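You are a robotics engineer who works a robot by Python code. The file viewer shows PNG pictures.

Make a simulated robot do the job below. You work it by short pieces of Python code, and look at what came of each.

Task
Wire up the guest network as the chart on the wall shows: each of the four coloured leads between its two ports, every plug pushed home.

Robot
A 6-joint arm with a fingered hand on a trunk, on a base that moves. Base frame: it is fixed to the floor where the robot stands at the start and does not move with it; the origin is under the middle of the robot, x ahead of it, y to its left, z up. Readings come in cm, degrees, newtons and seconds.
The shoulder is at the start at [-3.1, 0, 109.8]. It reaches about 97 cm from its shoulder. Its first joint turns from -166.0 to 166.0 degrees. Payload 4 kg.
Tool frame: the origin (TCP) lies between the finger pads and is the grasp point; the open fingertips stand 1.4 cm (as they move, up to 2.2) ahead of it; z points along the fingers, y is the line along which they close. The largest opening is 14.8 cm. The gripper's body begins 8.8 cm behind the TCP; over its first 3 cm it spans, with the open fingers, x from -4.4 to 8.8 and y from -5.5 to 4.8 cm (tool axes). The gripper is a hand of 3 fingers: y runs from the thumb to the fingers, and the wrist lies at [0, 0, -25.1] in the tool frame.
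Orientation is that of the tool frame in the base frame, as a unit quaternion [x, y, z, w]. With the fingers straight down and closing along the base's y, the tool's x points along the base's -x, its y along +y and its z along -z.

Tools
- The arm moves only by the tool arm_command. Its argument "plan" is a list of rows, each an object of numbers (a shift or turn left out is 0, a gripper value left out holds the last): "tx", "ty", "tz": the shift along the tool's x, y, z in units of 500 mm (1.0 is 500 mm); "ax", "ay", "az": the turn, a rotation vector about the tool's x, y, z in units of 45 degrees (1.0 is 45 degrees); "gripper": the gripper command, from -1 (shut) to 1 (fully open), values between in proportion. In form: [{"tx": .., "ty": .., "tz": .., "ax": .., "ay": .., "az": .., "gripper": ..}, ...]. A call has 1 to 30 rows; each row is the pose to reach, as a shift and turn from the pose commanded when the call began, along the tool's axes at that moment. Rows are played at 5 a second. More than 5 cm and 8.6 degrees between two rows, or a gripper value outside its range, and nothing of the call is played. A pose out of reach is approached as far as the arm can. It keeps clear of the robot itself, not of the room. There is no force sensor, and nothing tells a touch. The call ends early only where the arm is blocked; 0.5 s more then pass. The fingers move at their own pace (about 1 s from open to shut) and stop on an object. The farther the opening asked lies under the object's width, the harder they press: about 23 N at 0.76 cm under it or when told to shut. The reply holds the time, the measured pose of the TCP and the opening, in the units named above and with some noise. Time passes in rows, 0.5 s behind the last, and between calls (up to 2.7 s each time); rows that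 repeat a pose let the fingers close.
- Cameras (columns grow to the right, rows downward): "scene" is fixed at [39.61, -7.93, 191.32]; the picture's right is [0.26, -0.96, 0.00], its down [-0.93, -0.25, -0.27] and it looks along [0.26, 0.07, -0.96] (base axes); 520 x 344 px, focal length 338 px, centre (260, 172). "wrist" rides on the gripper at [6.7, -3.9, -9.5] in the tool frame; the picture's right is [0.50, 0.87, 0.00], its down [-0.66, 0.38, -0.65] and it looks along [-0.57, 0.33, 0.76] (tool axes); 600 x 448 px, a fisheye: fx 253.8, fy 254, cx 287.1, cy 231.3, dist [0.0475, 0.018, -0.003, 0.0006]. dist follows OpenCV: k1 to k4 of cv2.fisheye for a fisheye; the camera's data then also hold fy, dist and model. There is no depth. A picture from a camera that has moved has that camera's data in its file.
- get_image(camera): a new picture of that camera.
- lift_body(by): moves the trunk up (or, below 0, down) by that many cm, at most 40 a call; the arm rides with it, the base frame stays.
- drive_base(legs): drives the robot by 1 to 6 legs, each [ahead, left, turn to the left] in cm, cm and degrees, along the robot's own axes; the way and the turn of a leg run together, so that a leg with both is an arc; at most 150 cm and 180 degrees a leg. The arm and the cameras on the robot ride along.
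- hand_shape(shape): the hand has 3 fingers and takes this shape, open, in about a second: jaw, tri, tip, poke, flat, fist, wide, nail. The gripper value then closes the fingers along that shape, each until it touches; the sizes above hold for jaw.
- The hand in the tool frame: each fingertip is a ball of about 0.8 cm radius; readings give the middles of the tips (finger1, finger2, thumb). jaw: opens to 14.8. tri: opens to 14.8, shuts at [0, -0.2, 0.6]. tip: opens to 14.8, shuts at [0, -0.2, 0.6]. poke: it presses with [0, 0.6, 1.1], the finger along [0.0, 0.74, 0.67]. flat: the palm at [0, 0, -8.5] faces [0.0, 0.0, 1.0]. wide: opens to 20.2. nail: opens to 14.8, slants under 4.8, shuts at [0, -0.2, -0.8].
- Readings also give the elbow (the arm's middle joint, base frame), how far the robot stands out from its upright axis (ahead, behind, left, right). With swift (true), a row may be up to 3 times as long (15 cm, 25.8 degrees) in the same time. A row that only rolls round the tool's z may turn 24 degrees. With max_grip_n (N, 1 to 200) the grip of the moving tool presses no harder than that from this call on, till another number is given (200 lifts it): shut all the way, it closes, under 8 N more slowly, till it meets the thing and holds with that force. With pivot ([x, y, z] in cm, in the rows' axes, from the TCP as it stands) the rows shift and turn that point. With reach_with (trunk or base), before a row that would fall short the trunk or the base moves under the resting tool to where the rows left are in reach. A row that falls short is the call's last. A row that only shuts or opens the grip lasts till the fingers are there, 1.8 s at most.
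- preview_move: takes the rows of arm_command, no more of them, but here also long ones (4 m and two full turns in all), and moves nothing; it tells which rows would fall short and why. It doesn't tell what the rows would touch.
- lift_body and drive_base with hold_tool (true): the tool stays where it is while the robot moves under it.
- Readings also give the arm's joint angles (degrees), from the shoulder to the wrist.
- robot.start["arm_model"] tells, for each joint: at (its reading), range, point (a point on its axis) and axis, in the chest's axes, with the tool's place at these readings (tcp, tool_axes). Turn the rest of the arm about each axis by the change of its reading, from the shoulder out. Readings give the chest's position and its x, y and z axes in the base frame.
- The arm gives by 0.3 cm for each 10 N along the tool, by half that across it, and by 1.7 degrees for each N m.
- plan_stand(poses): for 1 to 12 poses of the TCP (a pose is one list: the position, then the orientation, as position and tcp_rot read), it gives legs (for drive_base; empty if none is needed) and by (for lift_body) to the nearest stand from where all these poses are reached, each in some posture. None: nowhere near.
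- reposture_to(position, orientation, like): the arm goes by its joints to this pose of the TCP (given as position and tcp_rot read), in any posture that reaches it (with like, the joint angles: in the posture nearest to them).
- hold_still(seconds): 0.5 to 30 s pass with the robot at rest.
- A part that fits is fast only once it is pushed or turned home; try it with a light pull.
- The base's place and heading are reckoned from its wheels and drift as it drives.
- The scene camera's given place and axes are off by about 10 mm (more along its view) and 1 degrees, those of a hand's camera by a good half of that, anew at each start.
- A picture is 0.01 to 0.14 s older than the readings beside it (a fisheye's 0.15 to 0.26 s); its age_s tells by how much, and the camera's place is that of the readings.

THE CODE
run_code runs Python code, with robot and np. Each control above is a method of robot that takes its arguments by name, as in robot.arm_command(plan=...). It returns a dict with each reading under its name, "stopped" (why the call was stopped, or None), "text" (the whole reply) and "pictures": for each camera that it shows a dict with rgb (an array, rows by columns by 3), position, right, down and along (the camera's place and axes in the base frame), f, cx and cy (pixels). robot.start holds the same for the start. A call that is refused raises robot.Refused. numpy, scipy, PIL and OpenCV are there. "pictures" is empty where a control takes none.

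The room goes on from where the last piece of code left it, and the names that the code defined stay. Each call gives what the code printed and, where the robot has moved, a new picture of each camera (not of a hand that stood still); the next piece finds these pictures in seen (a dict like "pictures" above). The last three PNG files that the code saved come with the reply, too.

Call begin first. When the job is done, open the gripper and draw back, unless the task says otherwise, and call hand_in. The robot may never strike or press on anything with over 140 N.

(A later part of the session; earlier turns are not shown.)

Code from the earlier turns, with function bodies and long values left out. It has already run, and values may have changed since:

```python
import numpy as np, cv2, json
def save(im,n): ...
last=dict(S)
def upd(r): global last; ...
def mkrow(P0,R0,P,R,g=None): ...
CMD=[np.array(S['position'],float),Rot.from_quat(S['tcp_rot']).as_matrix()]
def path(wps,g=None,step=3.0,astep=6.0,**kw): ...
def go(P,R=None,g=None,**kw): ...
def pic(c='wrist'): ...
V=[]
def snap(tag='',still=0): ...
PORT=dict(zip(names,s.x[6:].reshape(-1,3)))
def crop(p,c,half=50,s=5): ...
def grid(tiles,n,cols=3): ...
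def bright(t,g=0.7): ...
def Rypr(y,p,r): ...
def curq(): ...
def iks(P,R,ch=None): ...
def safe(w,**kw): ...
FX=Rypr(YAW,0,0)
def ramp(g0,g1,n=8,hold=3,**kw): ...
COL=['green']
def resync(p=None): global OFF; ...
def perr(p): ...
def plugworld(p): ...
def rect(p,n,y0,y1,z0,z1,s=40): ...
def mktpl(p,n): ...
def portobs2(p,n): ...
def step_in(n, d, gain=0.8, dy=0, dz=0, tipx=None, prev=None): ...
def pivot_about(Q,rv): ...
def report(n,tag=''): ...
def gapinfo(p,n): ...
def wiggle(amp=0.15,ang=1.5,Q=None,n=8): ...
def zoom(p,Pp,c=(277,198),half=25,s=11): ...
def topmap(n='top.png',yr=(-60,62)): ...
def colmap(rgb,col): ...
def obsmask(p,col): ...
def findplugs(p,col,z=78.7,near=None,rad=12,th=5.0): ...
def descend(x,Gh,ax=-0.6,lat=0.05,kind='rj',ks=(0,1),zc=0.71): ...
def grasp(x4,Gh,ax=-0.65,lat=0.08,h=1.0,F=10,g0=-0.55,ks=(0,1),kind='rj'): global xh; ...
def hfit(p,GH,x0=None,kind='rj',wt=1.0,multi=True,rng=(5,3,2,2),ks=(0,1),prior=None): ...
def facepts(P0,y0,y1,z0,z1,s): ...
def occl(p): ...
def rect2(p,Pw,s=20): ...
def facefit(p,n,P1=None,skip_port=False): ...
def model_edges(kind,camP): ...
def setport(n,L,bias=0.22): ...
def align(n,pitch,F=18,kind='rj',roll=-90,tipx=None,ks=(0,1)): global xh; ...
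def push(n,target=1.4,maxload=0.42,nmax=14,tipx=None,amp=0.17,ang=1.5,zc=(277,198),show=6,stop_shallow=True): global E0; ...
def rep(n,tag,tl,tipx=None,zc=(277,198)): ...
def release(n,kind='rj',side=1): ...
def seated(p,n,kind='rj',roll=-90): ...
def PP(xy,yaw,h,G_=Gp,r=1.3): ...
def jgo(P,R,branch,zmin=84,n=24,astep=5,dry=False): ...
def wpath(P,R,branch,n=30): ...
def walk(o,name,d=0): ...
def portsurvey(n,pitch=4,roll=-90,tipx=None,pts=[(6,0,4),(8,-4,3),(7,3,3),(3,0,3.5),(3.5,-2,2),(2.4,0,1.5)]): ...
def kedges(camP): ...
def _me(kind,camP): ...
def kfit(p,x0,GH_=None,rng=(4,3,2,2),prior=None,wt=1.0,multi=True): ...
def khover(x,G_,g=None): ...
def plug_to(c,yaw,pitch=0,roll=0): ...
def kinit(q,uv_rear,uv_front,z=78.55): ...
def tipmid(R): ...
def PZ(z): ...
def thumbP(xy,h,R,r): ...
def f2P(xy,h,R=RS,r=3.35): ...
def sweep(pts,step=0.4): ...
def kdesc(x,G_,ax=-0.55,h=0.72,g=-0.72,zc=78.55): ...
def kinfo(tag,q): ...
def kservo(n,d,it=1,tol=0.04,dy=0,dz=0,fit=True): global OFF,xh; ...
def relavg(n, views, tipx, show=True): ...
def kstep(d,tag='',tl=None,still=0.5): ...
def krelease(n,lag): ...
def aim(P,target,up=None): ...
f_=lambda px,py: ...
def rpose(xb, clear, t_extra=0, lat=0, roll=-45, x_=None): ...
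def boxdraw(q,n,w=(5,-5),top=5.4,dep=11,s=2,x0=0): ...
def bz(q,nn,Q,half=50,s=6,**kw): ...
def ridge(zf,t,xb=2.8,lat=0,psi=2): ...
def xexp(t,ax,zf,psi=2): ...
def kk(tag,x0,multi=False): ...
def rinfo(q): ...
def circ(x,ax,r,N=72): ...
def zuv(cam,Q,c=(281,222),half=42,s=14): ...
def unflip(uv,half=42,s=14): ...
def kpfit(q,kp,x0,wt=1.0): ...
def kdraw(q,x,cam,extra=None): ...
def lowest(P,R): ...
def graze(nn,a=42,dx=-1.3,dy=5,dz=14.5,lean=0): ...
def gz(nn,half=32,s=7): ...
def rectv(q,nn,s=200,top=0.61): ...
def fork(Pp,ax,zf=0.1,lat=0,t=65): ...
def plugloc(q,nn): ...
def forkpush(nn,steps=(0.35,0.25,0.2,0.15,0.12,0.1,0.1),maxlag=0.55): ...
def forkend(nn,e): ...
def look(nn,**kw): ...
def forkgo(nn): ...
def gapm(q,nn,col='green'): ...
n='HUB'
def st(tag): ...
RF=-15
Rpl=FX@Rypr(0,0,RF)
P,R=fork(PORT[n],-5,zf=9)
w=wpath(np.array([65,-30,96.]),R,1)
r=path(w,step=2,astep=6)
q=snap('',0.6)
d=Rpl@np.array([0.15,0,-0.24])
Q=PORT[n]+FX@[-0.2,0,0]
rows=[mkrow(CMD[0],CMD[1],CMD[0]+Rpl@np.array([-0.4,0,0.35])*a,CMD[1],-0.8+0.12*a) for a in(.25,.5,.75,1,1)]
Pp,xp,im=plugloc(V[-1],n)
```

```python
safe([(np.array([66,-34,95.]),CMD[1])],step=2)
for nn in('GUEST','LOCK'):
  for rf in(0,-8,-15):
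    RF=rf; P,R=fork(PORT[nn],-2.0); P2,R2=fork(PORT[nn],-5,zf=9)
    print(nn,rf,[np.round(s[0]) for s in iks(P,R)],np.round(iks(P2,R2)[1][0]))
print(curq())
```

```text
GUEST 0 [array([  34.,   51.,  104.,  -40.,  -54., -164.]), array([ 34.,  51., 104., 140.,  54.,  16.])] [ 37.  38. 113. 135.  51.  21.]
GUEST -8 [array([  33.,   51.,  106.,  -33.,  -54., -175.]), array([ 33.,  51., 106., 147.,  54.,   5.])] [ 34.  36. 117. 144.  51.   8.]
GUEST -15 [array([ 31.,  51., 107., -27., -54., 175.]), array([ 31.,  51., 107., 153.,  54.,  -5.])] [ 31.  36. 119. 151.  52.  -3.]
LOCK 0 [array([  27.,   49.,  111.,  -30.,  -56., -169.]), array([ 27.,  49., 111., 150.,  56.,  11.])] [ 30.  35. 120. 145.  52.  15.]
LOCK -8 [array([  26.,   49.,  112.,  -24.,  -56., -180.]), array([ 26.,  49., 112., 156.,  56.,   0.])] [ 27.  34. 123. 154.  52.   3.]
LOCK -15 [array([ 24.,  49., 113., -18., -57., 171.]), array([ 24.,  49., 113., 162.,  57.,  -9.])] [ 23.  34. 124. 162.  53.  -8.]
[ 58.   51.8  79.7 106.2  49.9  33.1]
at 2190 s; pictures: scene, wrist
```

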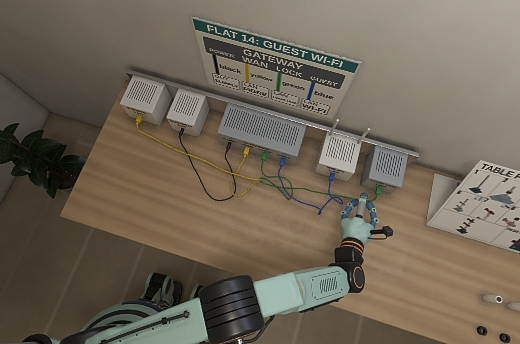

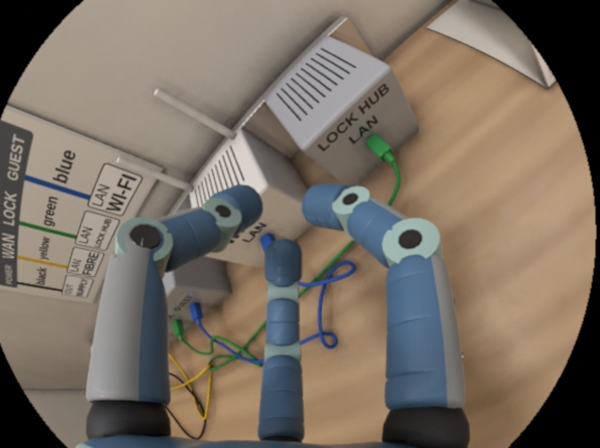

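```python
n='GUEST'; COL[0]='blue'; RF=-15; Rpl=FX@Rypr(0,0,RF)
P,R=fork(PORT[n],-5,zf=9); safe([(np.array([66,-12,95.]),R),(P,R)],step=2.5)
forkgo(n); print(curq(),gapm(V[-1],n,'blue'))
```

```text
GUEST port [77.7  -8.37 82.83] 0.54 plug front [77.81 -8.33 82.64] [ -2.   -0.9 -87.7] 56 0.15
GUEST port [77.67 -8.39 82.87] 0.32 plug front [77.44 -8.5  83.02] [ -1.5  -0.6 -86.6] 91 0.2
finger mid rel plug [-2.53 -0.05 -0.09] [ 0.   -0.04  0.03]
[ 31.3  50.2 107.9 152.5  54.6  -4.8] (np.float64(-0.12), np.float64(0.32))
at 2199 s; pictures: scene, wrist, b.png
```

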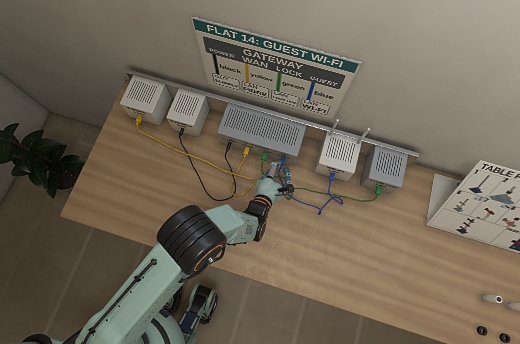

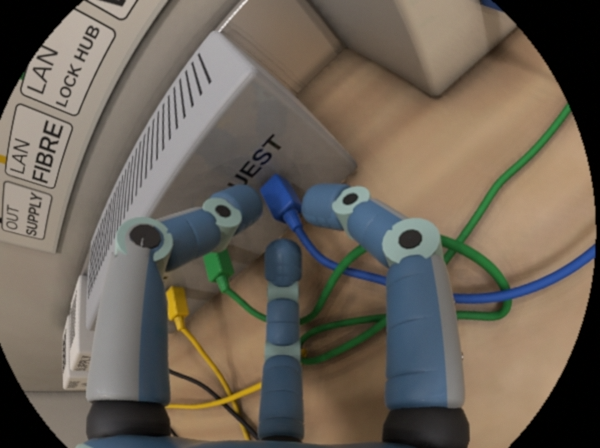

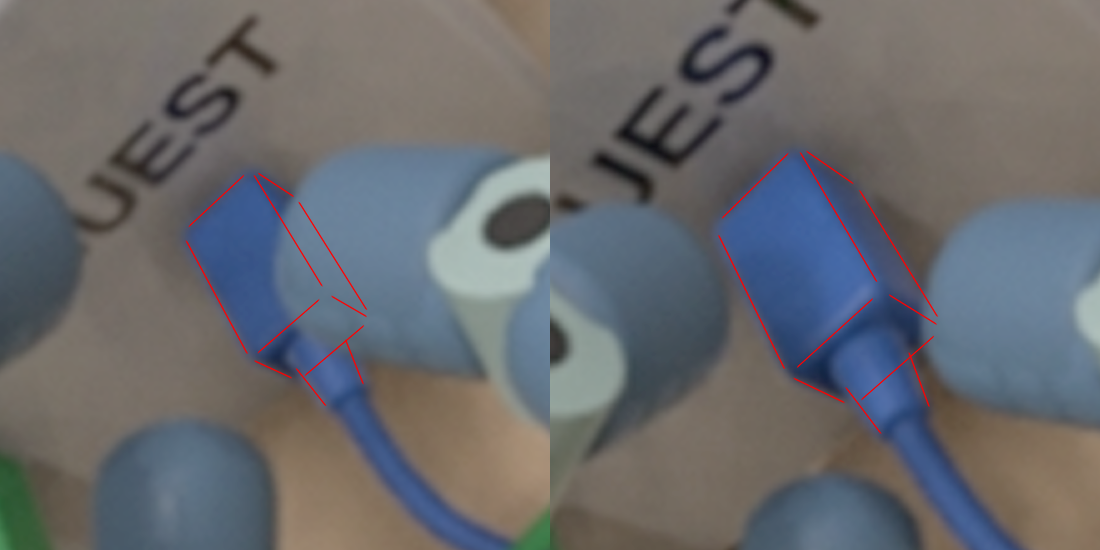

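```python
def press2():
    Rpl=FX@Rypr(0,0,RF)
    d=Rpl@np.array([0.15,0,-0.24]); rows=[mkrow(CMD[0],CMD[1],CMD[0]+d*a,CMD[1],-0.68-0.22*a) for a in(.2,.4,.6,.8,1,1,1)]
    upd(robot.arm_command(plan=rows,max_grip_n=20)); CMD[0]=CMD[0]+d; st('closed')
    for s in(0.35,0.25,0.2,0.12,0.1,0.1):
        go(CMD[0]+FX@[s,0,0],step=0.1); g,e=st('push')
        if -e[0]>0.5: break
    Q=PORT[n]+FX@[-0.2,0,0]; E=[]
    for k in range(3):
        wiggle(0.13,1.2,Q); g,e=st(f'w{k}'); E.append(e)
        if -e[0]<0.45 and k<2: go(CMD[0]+FX@[0.08,0,0],step=0.05)
    e=np.mean(E,0); go(CMD[0]+FX@[-0.25,0.6*e[1],0.5*e[2]],step=0.08)
    ramp(-0.9,-0.8,4,hold=2,max_grip_n=200); st('loose')
    rows=[mkrow(CMD[0],CMD[1],CMD[0]+Rpl@np.array([-0.4,0,0.35])*a,CMD[1],-0.8+0.12*a) for a in(.25,.5,.75,1,1)]
    upd(robot.arm_command(plan=rows)); CMD[0]=CMD[0]+Rpl@np.array([-0.4,0,0.35]); st('open')
    go(CMD[0]+Rpl@[-0.5,0,1.0],step=0.4); go(CMD[0]+Rpl@[-1.5,0,3.5],step=1)
press2()
n='LOCK'; COL[0]='green'; RF=-9; Rpl=FX@Rypr(0,0,RF)
P,R=fork(PORT[n],-4,zf=6); safe([(P,R)],step=1.5); forkgo(n); print(curq(),gapm(V[-1],n))
```

```text
closed gap -0.06 lag [0.13 0.13 0.01] [[1.12, 0.62, 0.63], [-1.07, 0.56, 0.63], [-0.04, -1.23, 0.57]]
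push gap -0.07 lag [0.11 0.13 0.09] [[0.98, 0.54, 0.59], [-1.07, 0.56, 0.63], [-0.04, -1.23, 0.57]]
push gap -0.09 lag [-0.25  0.2  -0.03] [[0.98, 0.54, 0.59], [-1.0, 0.69, 0.59], [-0.04, -1.23, 0.57]]
push gap -0.09 lag [-0.51  0.12 -0.11] [[0.98, 0.54, 0.59], [-1.08, 0.54, 0.61], [-0.04, -1.23, 0.57]]
w0 gap -0.07 lag [-0.3   0.16  0.09] [[1.04, 0.58, 0.54], [-1.08, 0.54, 0.61], [-0.04, -1.23, 0.57]]
w1 gap -0.08 lag [-0.48  0.17 -0.  ] [[1.04, 0.58, 0.54], [-0.95, 0.52, 0.65], [-0.04, -1.23, 0.57]]
w2 gap -0.08 lag [-0.57  0.22 -0.06] [[1.09, 0.62, 0.59], [-0.95, 0.52, 0.65], [-0.04, -1.23, 0.57]]
loose gap -0.06 lag [ 0.1   0.07 -0.11] [[1.4, 0.86, 0.57], [-1.4, 0.74, 0.62], [-0.06, -1.54, 0.63]]
open gap -0.07 lag [ 0.01  0.03 -0.06] [[1.69, 1.0, 0.61], [-1.67, 1.02, 0.61], [-0.03, -1.96, 0.56]]
LOCK port [77.89 -2.   82.85] 0.55 plug front [77.8  -2.03 82.89] [ -2.4  -0.  -89.9] 53 0.02
LOCK port [78.   -1.93 82.99] 0.68 plug front [77.9  -1.97 83.  ] [ -2.9  -0.6 -86.7] 98 0.15
finger mid rel plug [-2.73 -0.08 -0.09] [ 0.   -0.01  0.03]
[ 25.5  48.1 113.1 157.2  56.6  -1.3] (np.float64(-0.15), np.float64(0.68))
at 2237 s; pictures: scene, wrist, b.png
```

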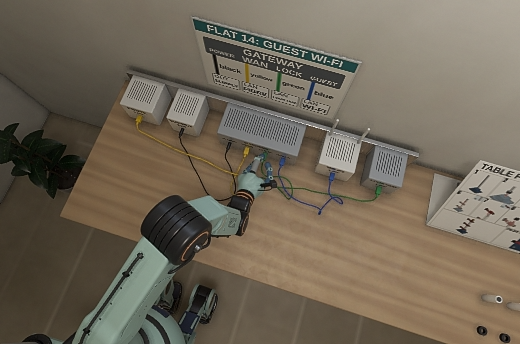

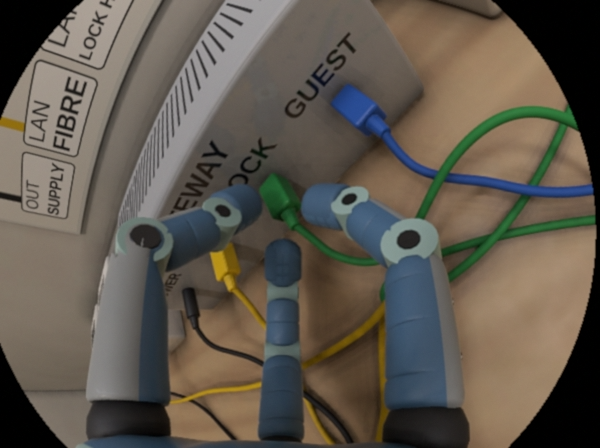

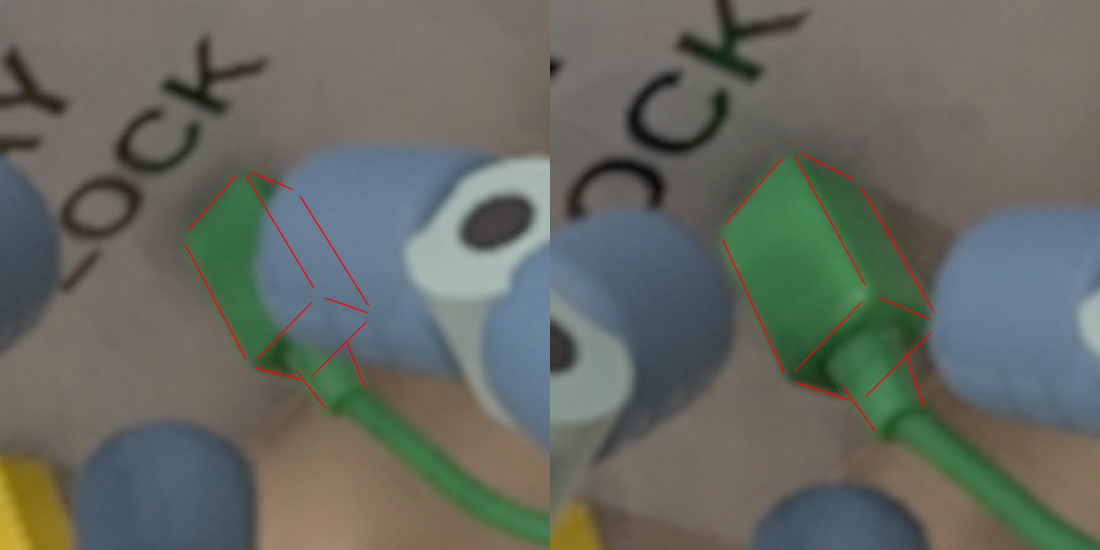

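```python
press2()
safe([(np.array([65,-6,96.]),CMD[1])],step=1.5)
P,R=graze('GUEST',a=42,dx=-3,dy=3,dz=19); w=wpath(P,R,0)
print([ (np.round(p_,0).tolist(),R_[:,2].round(2).tolist(),(p_+R_@[8.8,-5,-9.5]).round(0).tolist()) for p_,R_ in w[::4]])
```

```text
closed gap -0.08 lag [-0.14  0.12 -0.03] [[0.74, 0.28, 0.32], [-0.79, 0.29, 0.27], [0.03, -0.67, 0.25]]
push gap -0.09 lag [-0.38 -0.02 -0.17] [[0.74, 0.28, 0.32], [-0.79, 0.29, 0.27], [0.03, -0.67, 0.25]]
push gap -0.11 lag [-0.5  -0.03 -0.04] [[0.72, 0.38, 0.34], [-0.76, 0.4, 0.28], [-0.04, -0.54, 0.35]]
push gap -0.11 lag [-0.62 -0.08 -0.23] [[0.72, 0.38, 0.34], [-0.76, 0.4, 0.28], [-0.04, -0.54, 0.35]]
w0 gap -0.16 lag [-0.43  0.12 -0.08] [[1.0, 0.54, 0.56], [-1.1, 0.66, 0.61], [0.05, -1.21, 0.58]]
w1 gap -0.15 lag [-0.48  0.08 -0.08] [[0.92, 0.57, 0.65], [-1.02, 0.62, 0.63], [0.05, -1.21, 0.58]]
w2 gap -0.14 lag [-0.49  0.11 -0.09] [[0.92, 0.57, 0.65], [-1.02, 0.62, 0.63], [0.05, -1.21, 0.58]]
loose gap -0.13 lag [-0.06 -0.05 -0.  ] [[1.27, 0.88, 0.5], [-1.27, 0.71, 0.67], [0.02, -1.48, 0.71]]
open gap -0.12 lag [ 0.09 -0.11 -0.08] [[1.7, 1.05, 0.66], [-1.73, 1.03, 0.68], [-0.03, -1.96, 0.57]]
range [ 15.  22.  88. 127. -51. -37.] [ 38.  36. 127. 140.  51.   6.]
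[([65.0, -6.0, 96.0], [0.89, -0.12, -0.45], [59.0, -13.0, 106.0]), ([65.0, -7.0, 96.0], [0.8, -0.16, -0.57], [61.0, -12.0, 108.0]), ([65.0, -8.0, 96.0], [0.7, -0.22, -0.68], [64.0, -11.0, 109.0]), ([66.0, -8.0, 96.0], [0.59, -0.29, -0.76], [67.0, -9.0, 109.0]), ([66.0, -9.0, 95.0], [0.46, -0.37, -0.81], [70.0, -8.0, 109.0]), ([66.0, -10.0, 95.0], [0.32, -0.46, -0.83], [72.0, -7.0, 107.0]), ([66.0, -10.0, 95.0], [0.16, -0.56, -0.81], [75.0, -6.0, 105.0]), ([67.0, -11.0, 95.0], [0.01, -0.65, -0.76], [77.0, -5.0, 103.0])]
at 2274 s; pictures: scene, wrist
```

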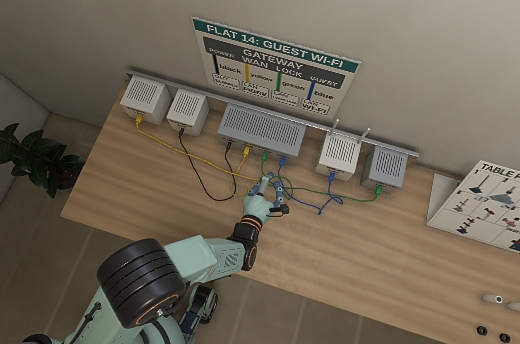

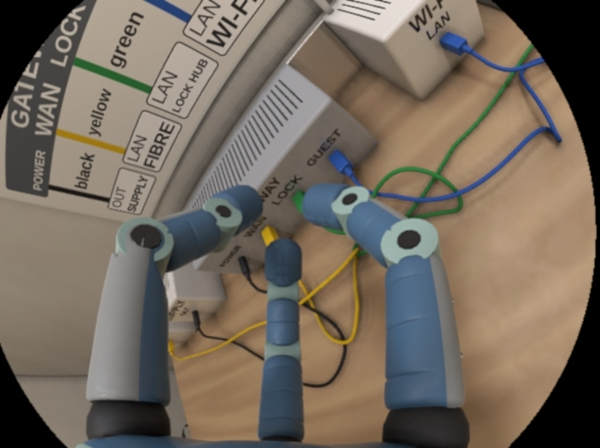

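```python
r=path(w,step=2,astep=6); q=snap('',0.6); print(r['stopped'],curq(),perr(q)); assert not r['stopped']; resync(q)
GY={}
P,R=graze('WIFI',a=42,dx=-2,dy=3,dz=16); safe([(P,R)],step=2.5)
for nn,kw in [('HUB',dict(a=55,dy=7,dz=11.5)),('WIFI',{}),('GUEST',{}),('LOCK',{}),('WAN',{}),('POWER',{}),('SUPPLY',{}),('FIBRE',{})]:
    k=dict(a=42,dx=-1.5,dy=3,dz=11.5); k.update(kw); P,R=graze(nn,**k); W=lowest(P,R); s=iks(P,R)[0][0]
    if s[2]<22 or W[:,2].min()<84.6: print('skip',nn,s,W[:,2].min()); continue
    safe([(P,R)],step=2.5); GY[nn]=snap('',0.7)
grid([rectv(GY[nn],nn) for nn in GY],'a.png',4)
```

```text
None [ 15.5  36.   88.  126.7 -50.7 -36.6] (array([ 0.18,  0.14, -0.05]), array([-0.06, -0.14, -0.21]))
at 2300 s; pictures: scene, wrist, a.png
```

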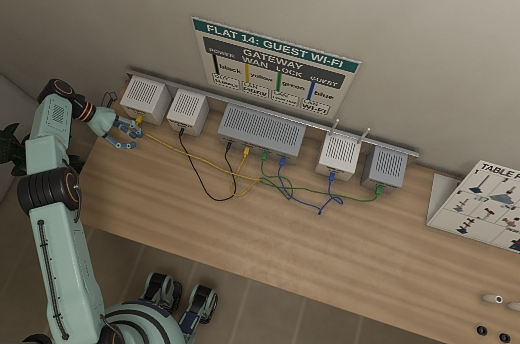

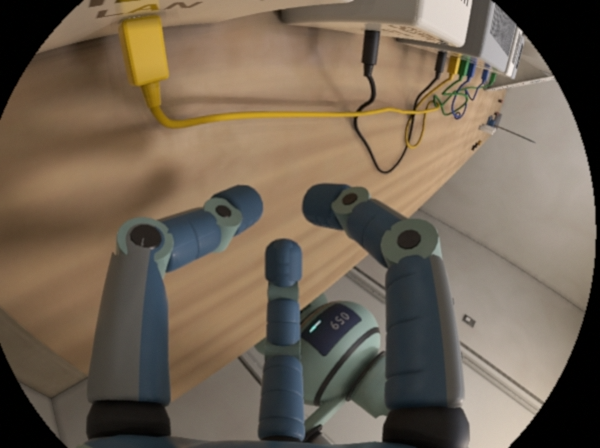

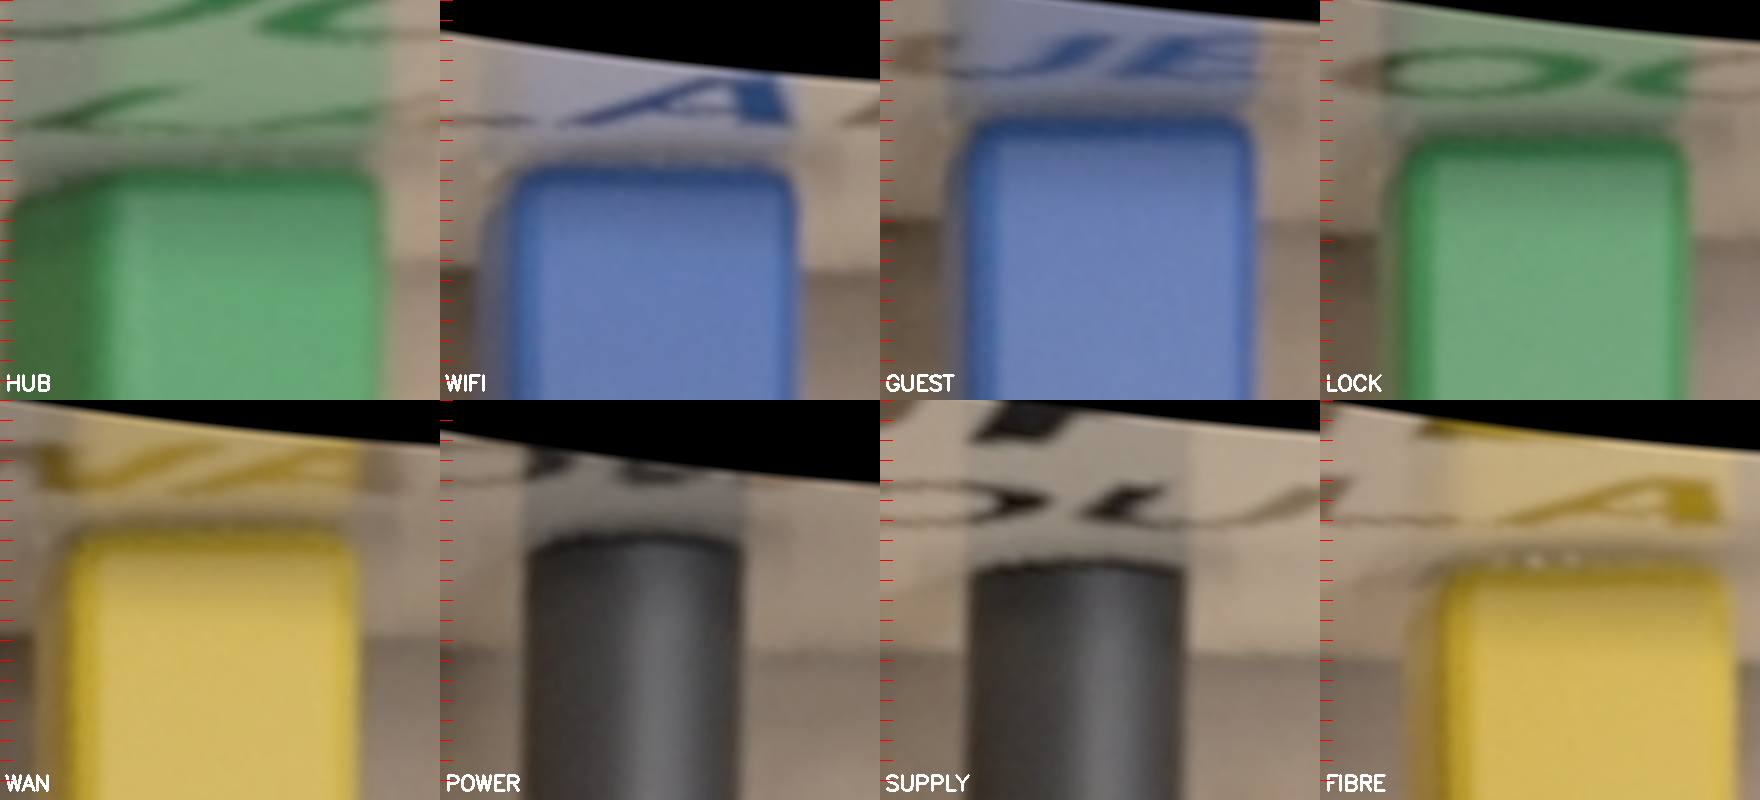

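```python
safe([(CMD[0]+[-3,0,9],CMD[1]),(np.array([56,32,106.]),CMD[1])],step=2)
ramp(-0.68,1,5,hold=3,max_grip_n=200)
upd(robot.hold_still(seconds=3))
topmap('top.png'); print(last['position'],last['grip_width'])
s=pic('scene'); save(cv2.resize(s['rgb'],None,fx=3,fy=3,interpolation=cv2.INTER_CUBIC),'s.png')
save(cv2.resize(robot.start['pictures']['scene']['rgb'],None,fx=3,fy=3,interpolation=cv2.INTER_CUBIC),'s0.png')
```

```text
[55.83, 32.04, 105.96] 14.67
at 2311 s; pictures: scene, wrist, top.png, s.png, s0.png
```

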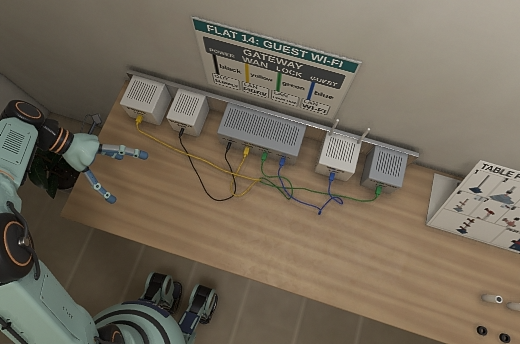

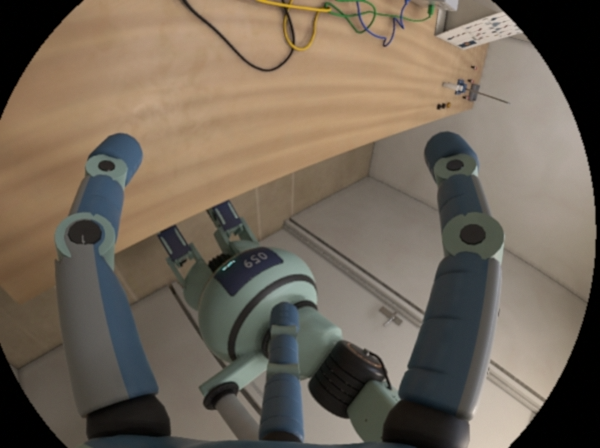

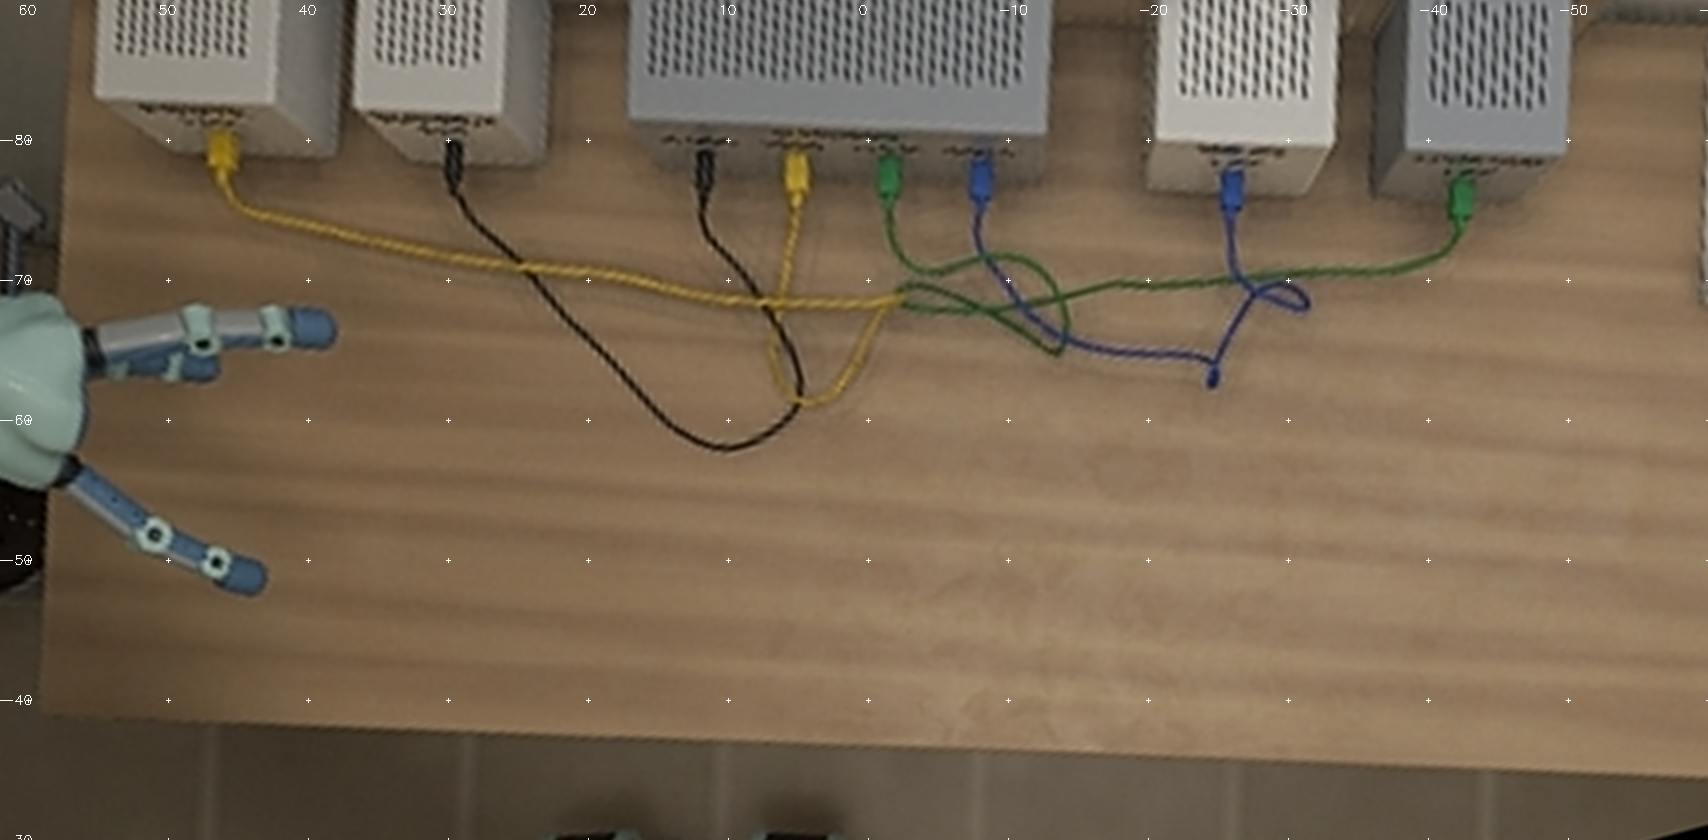

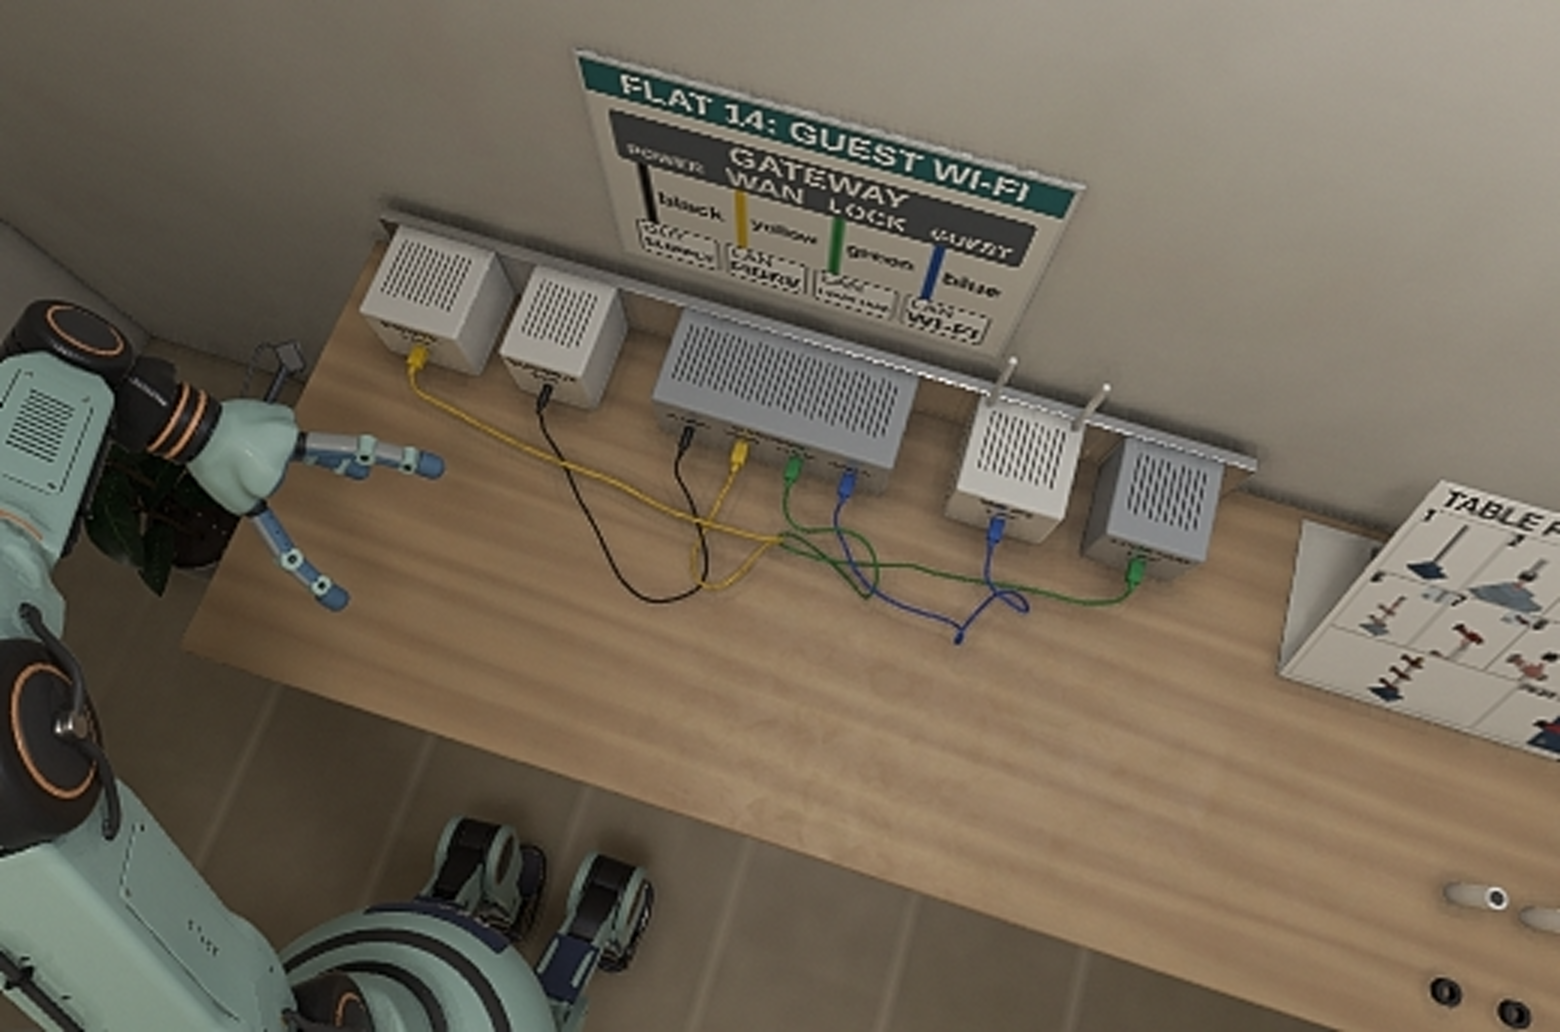

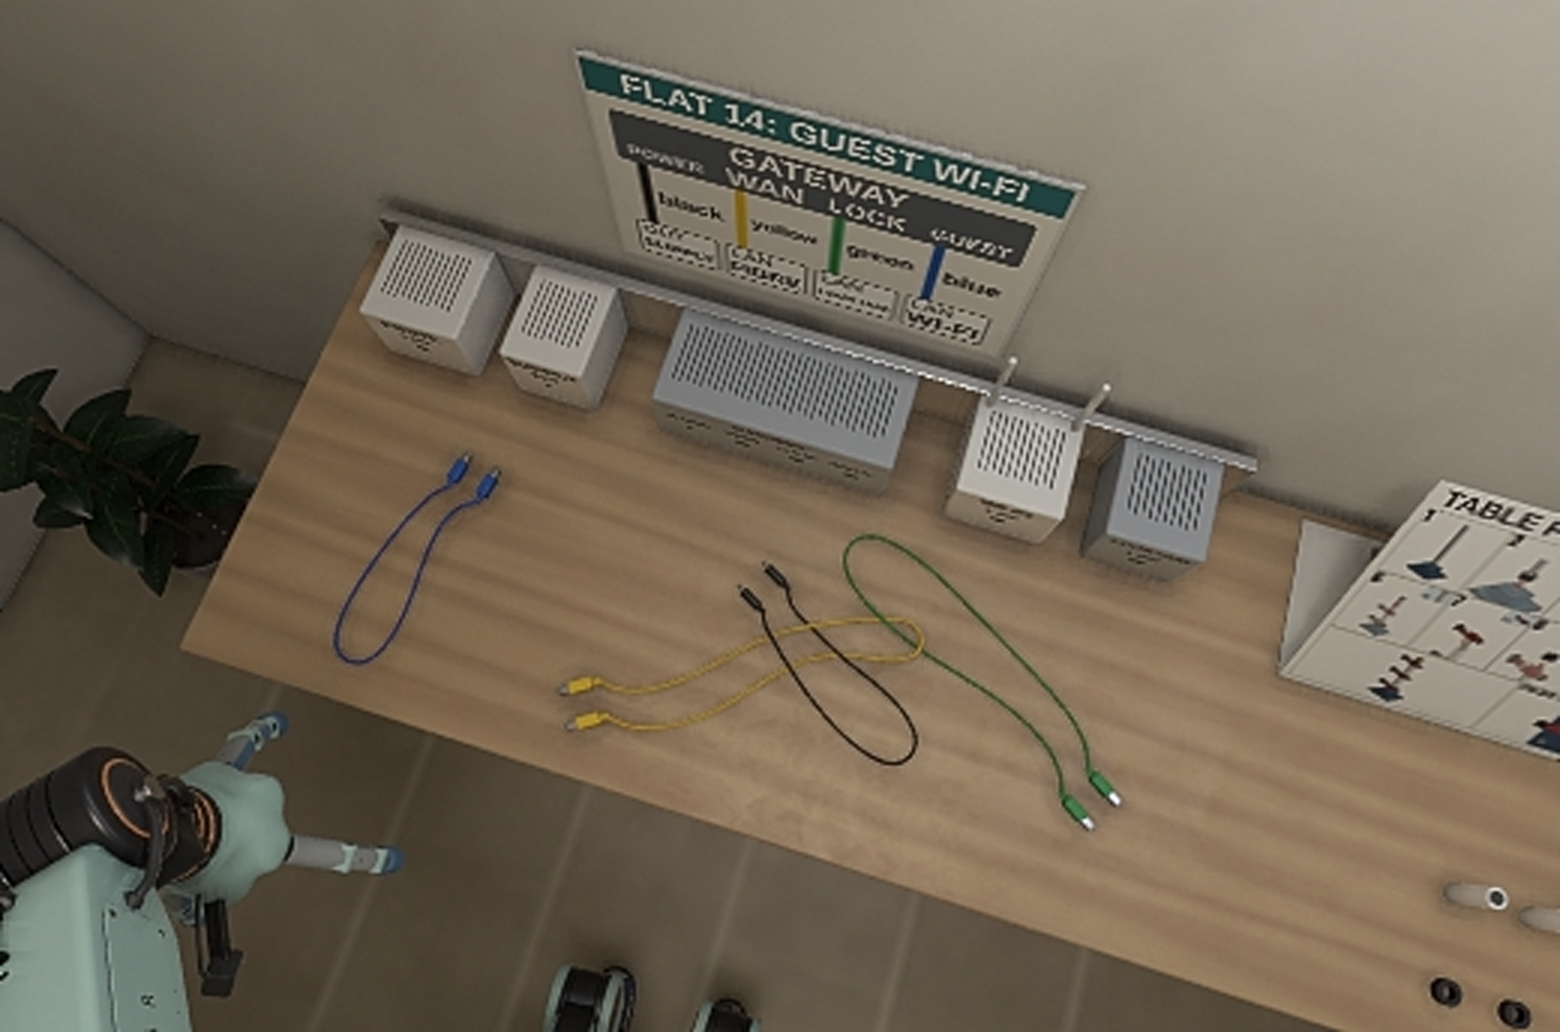

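Request:
hand_in()

```text
Handed in.
```

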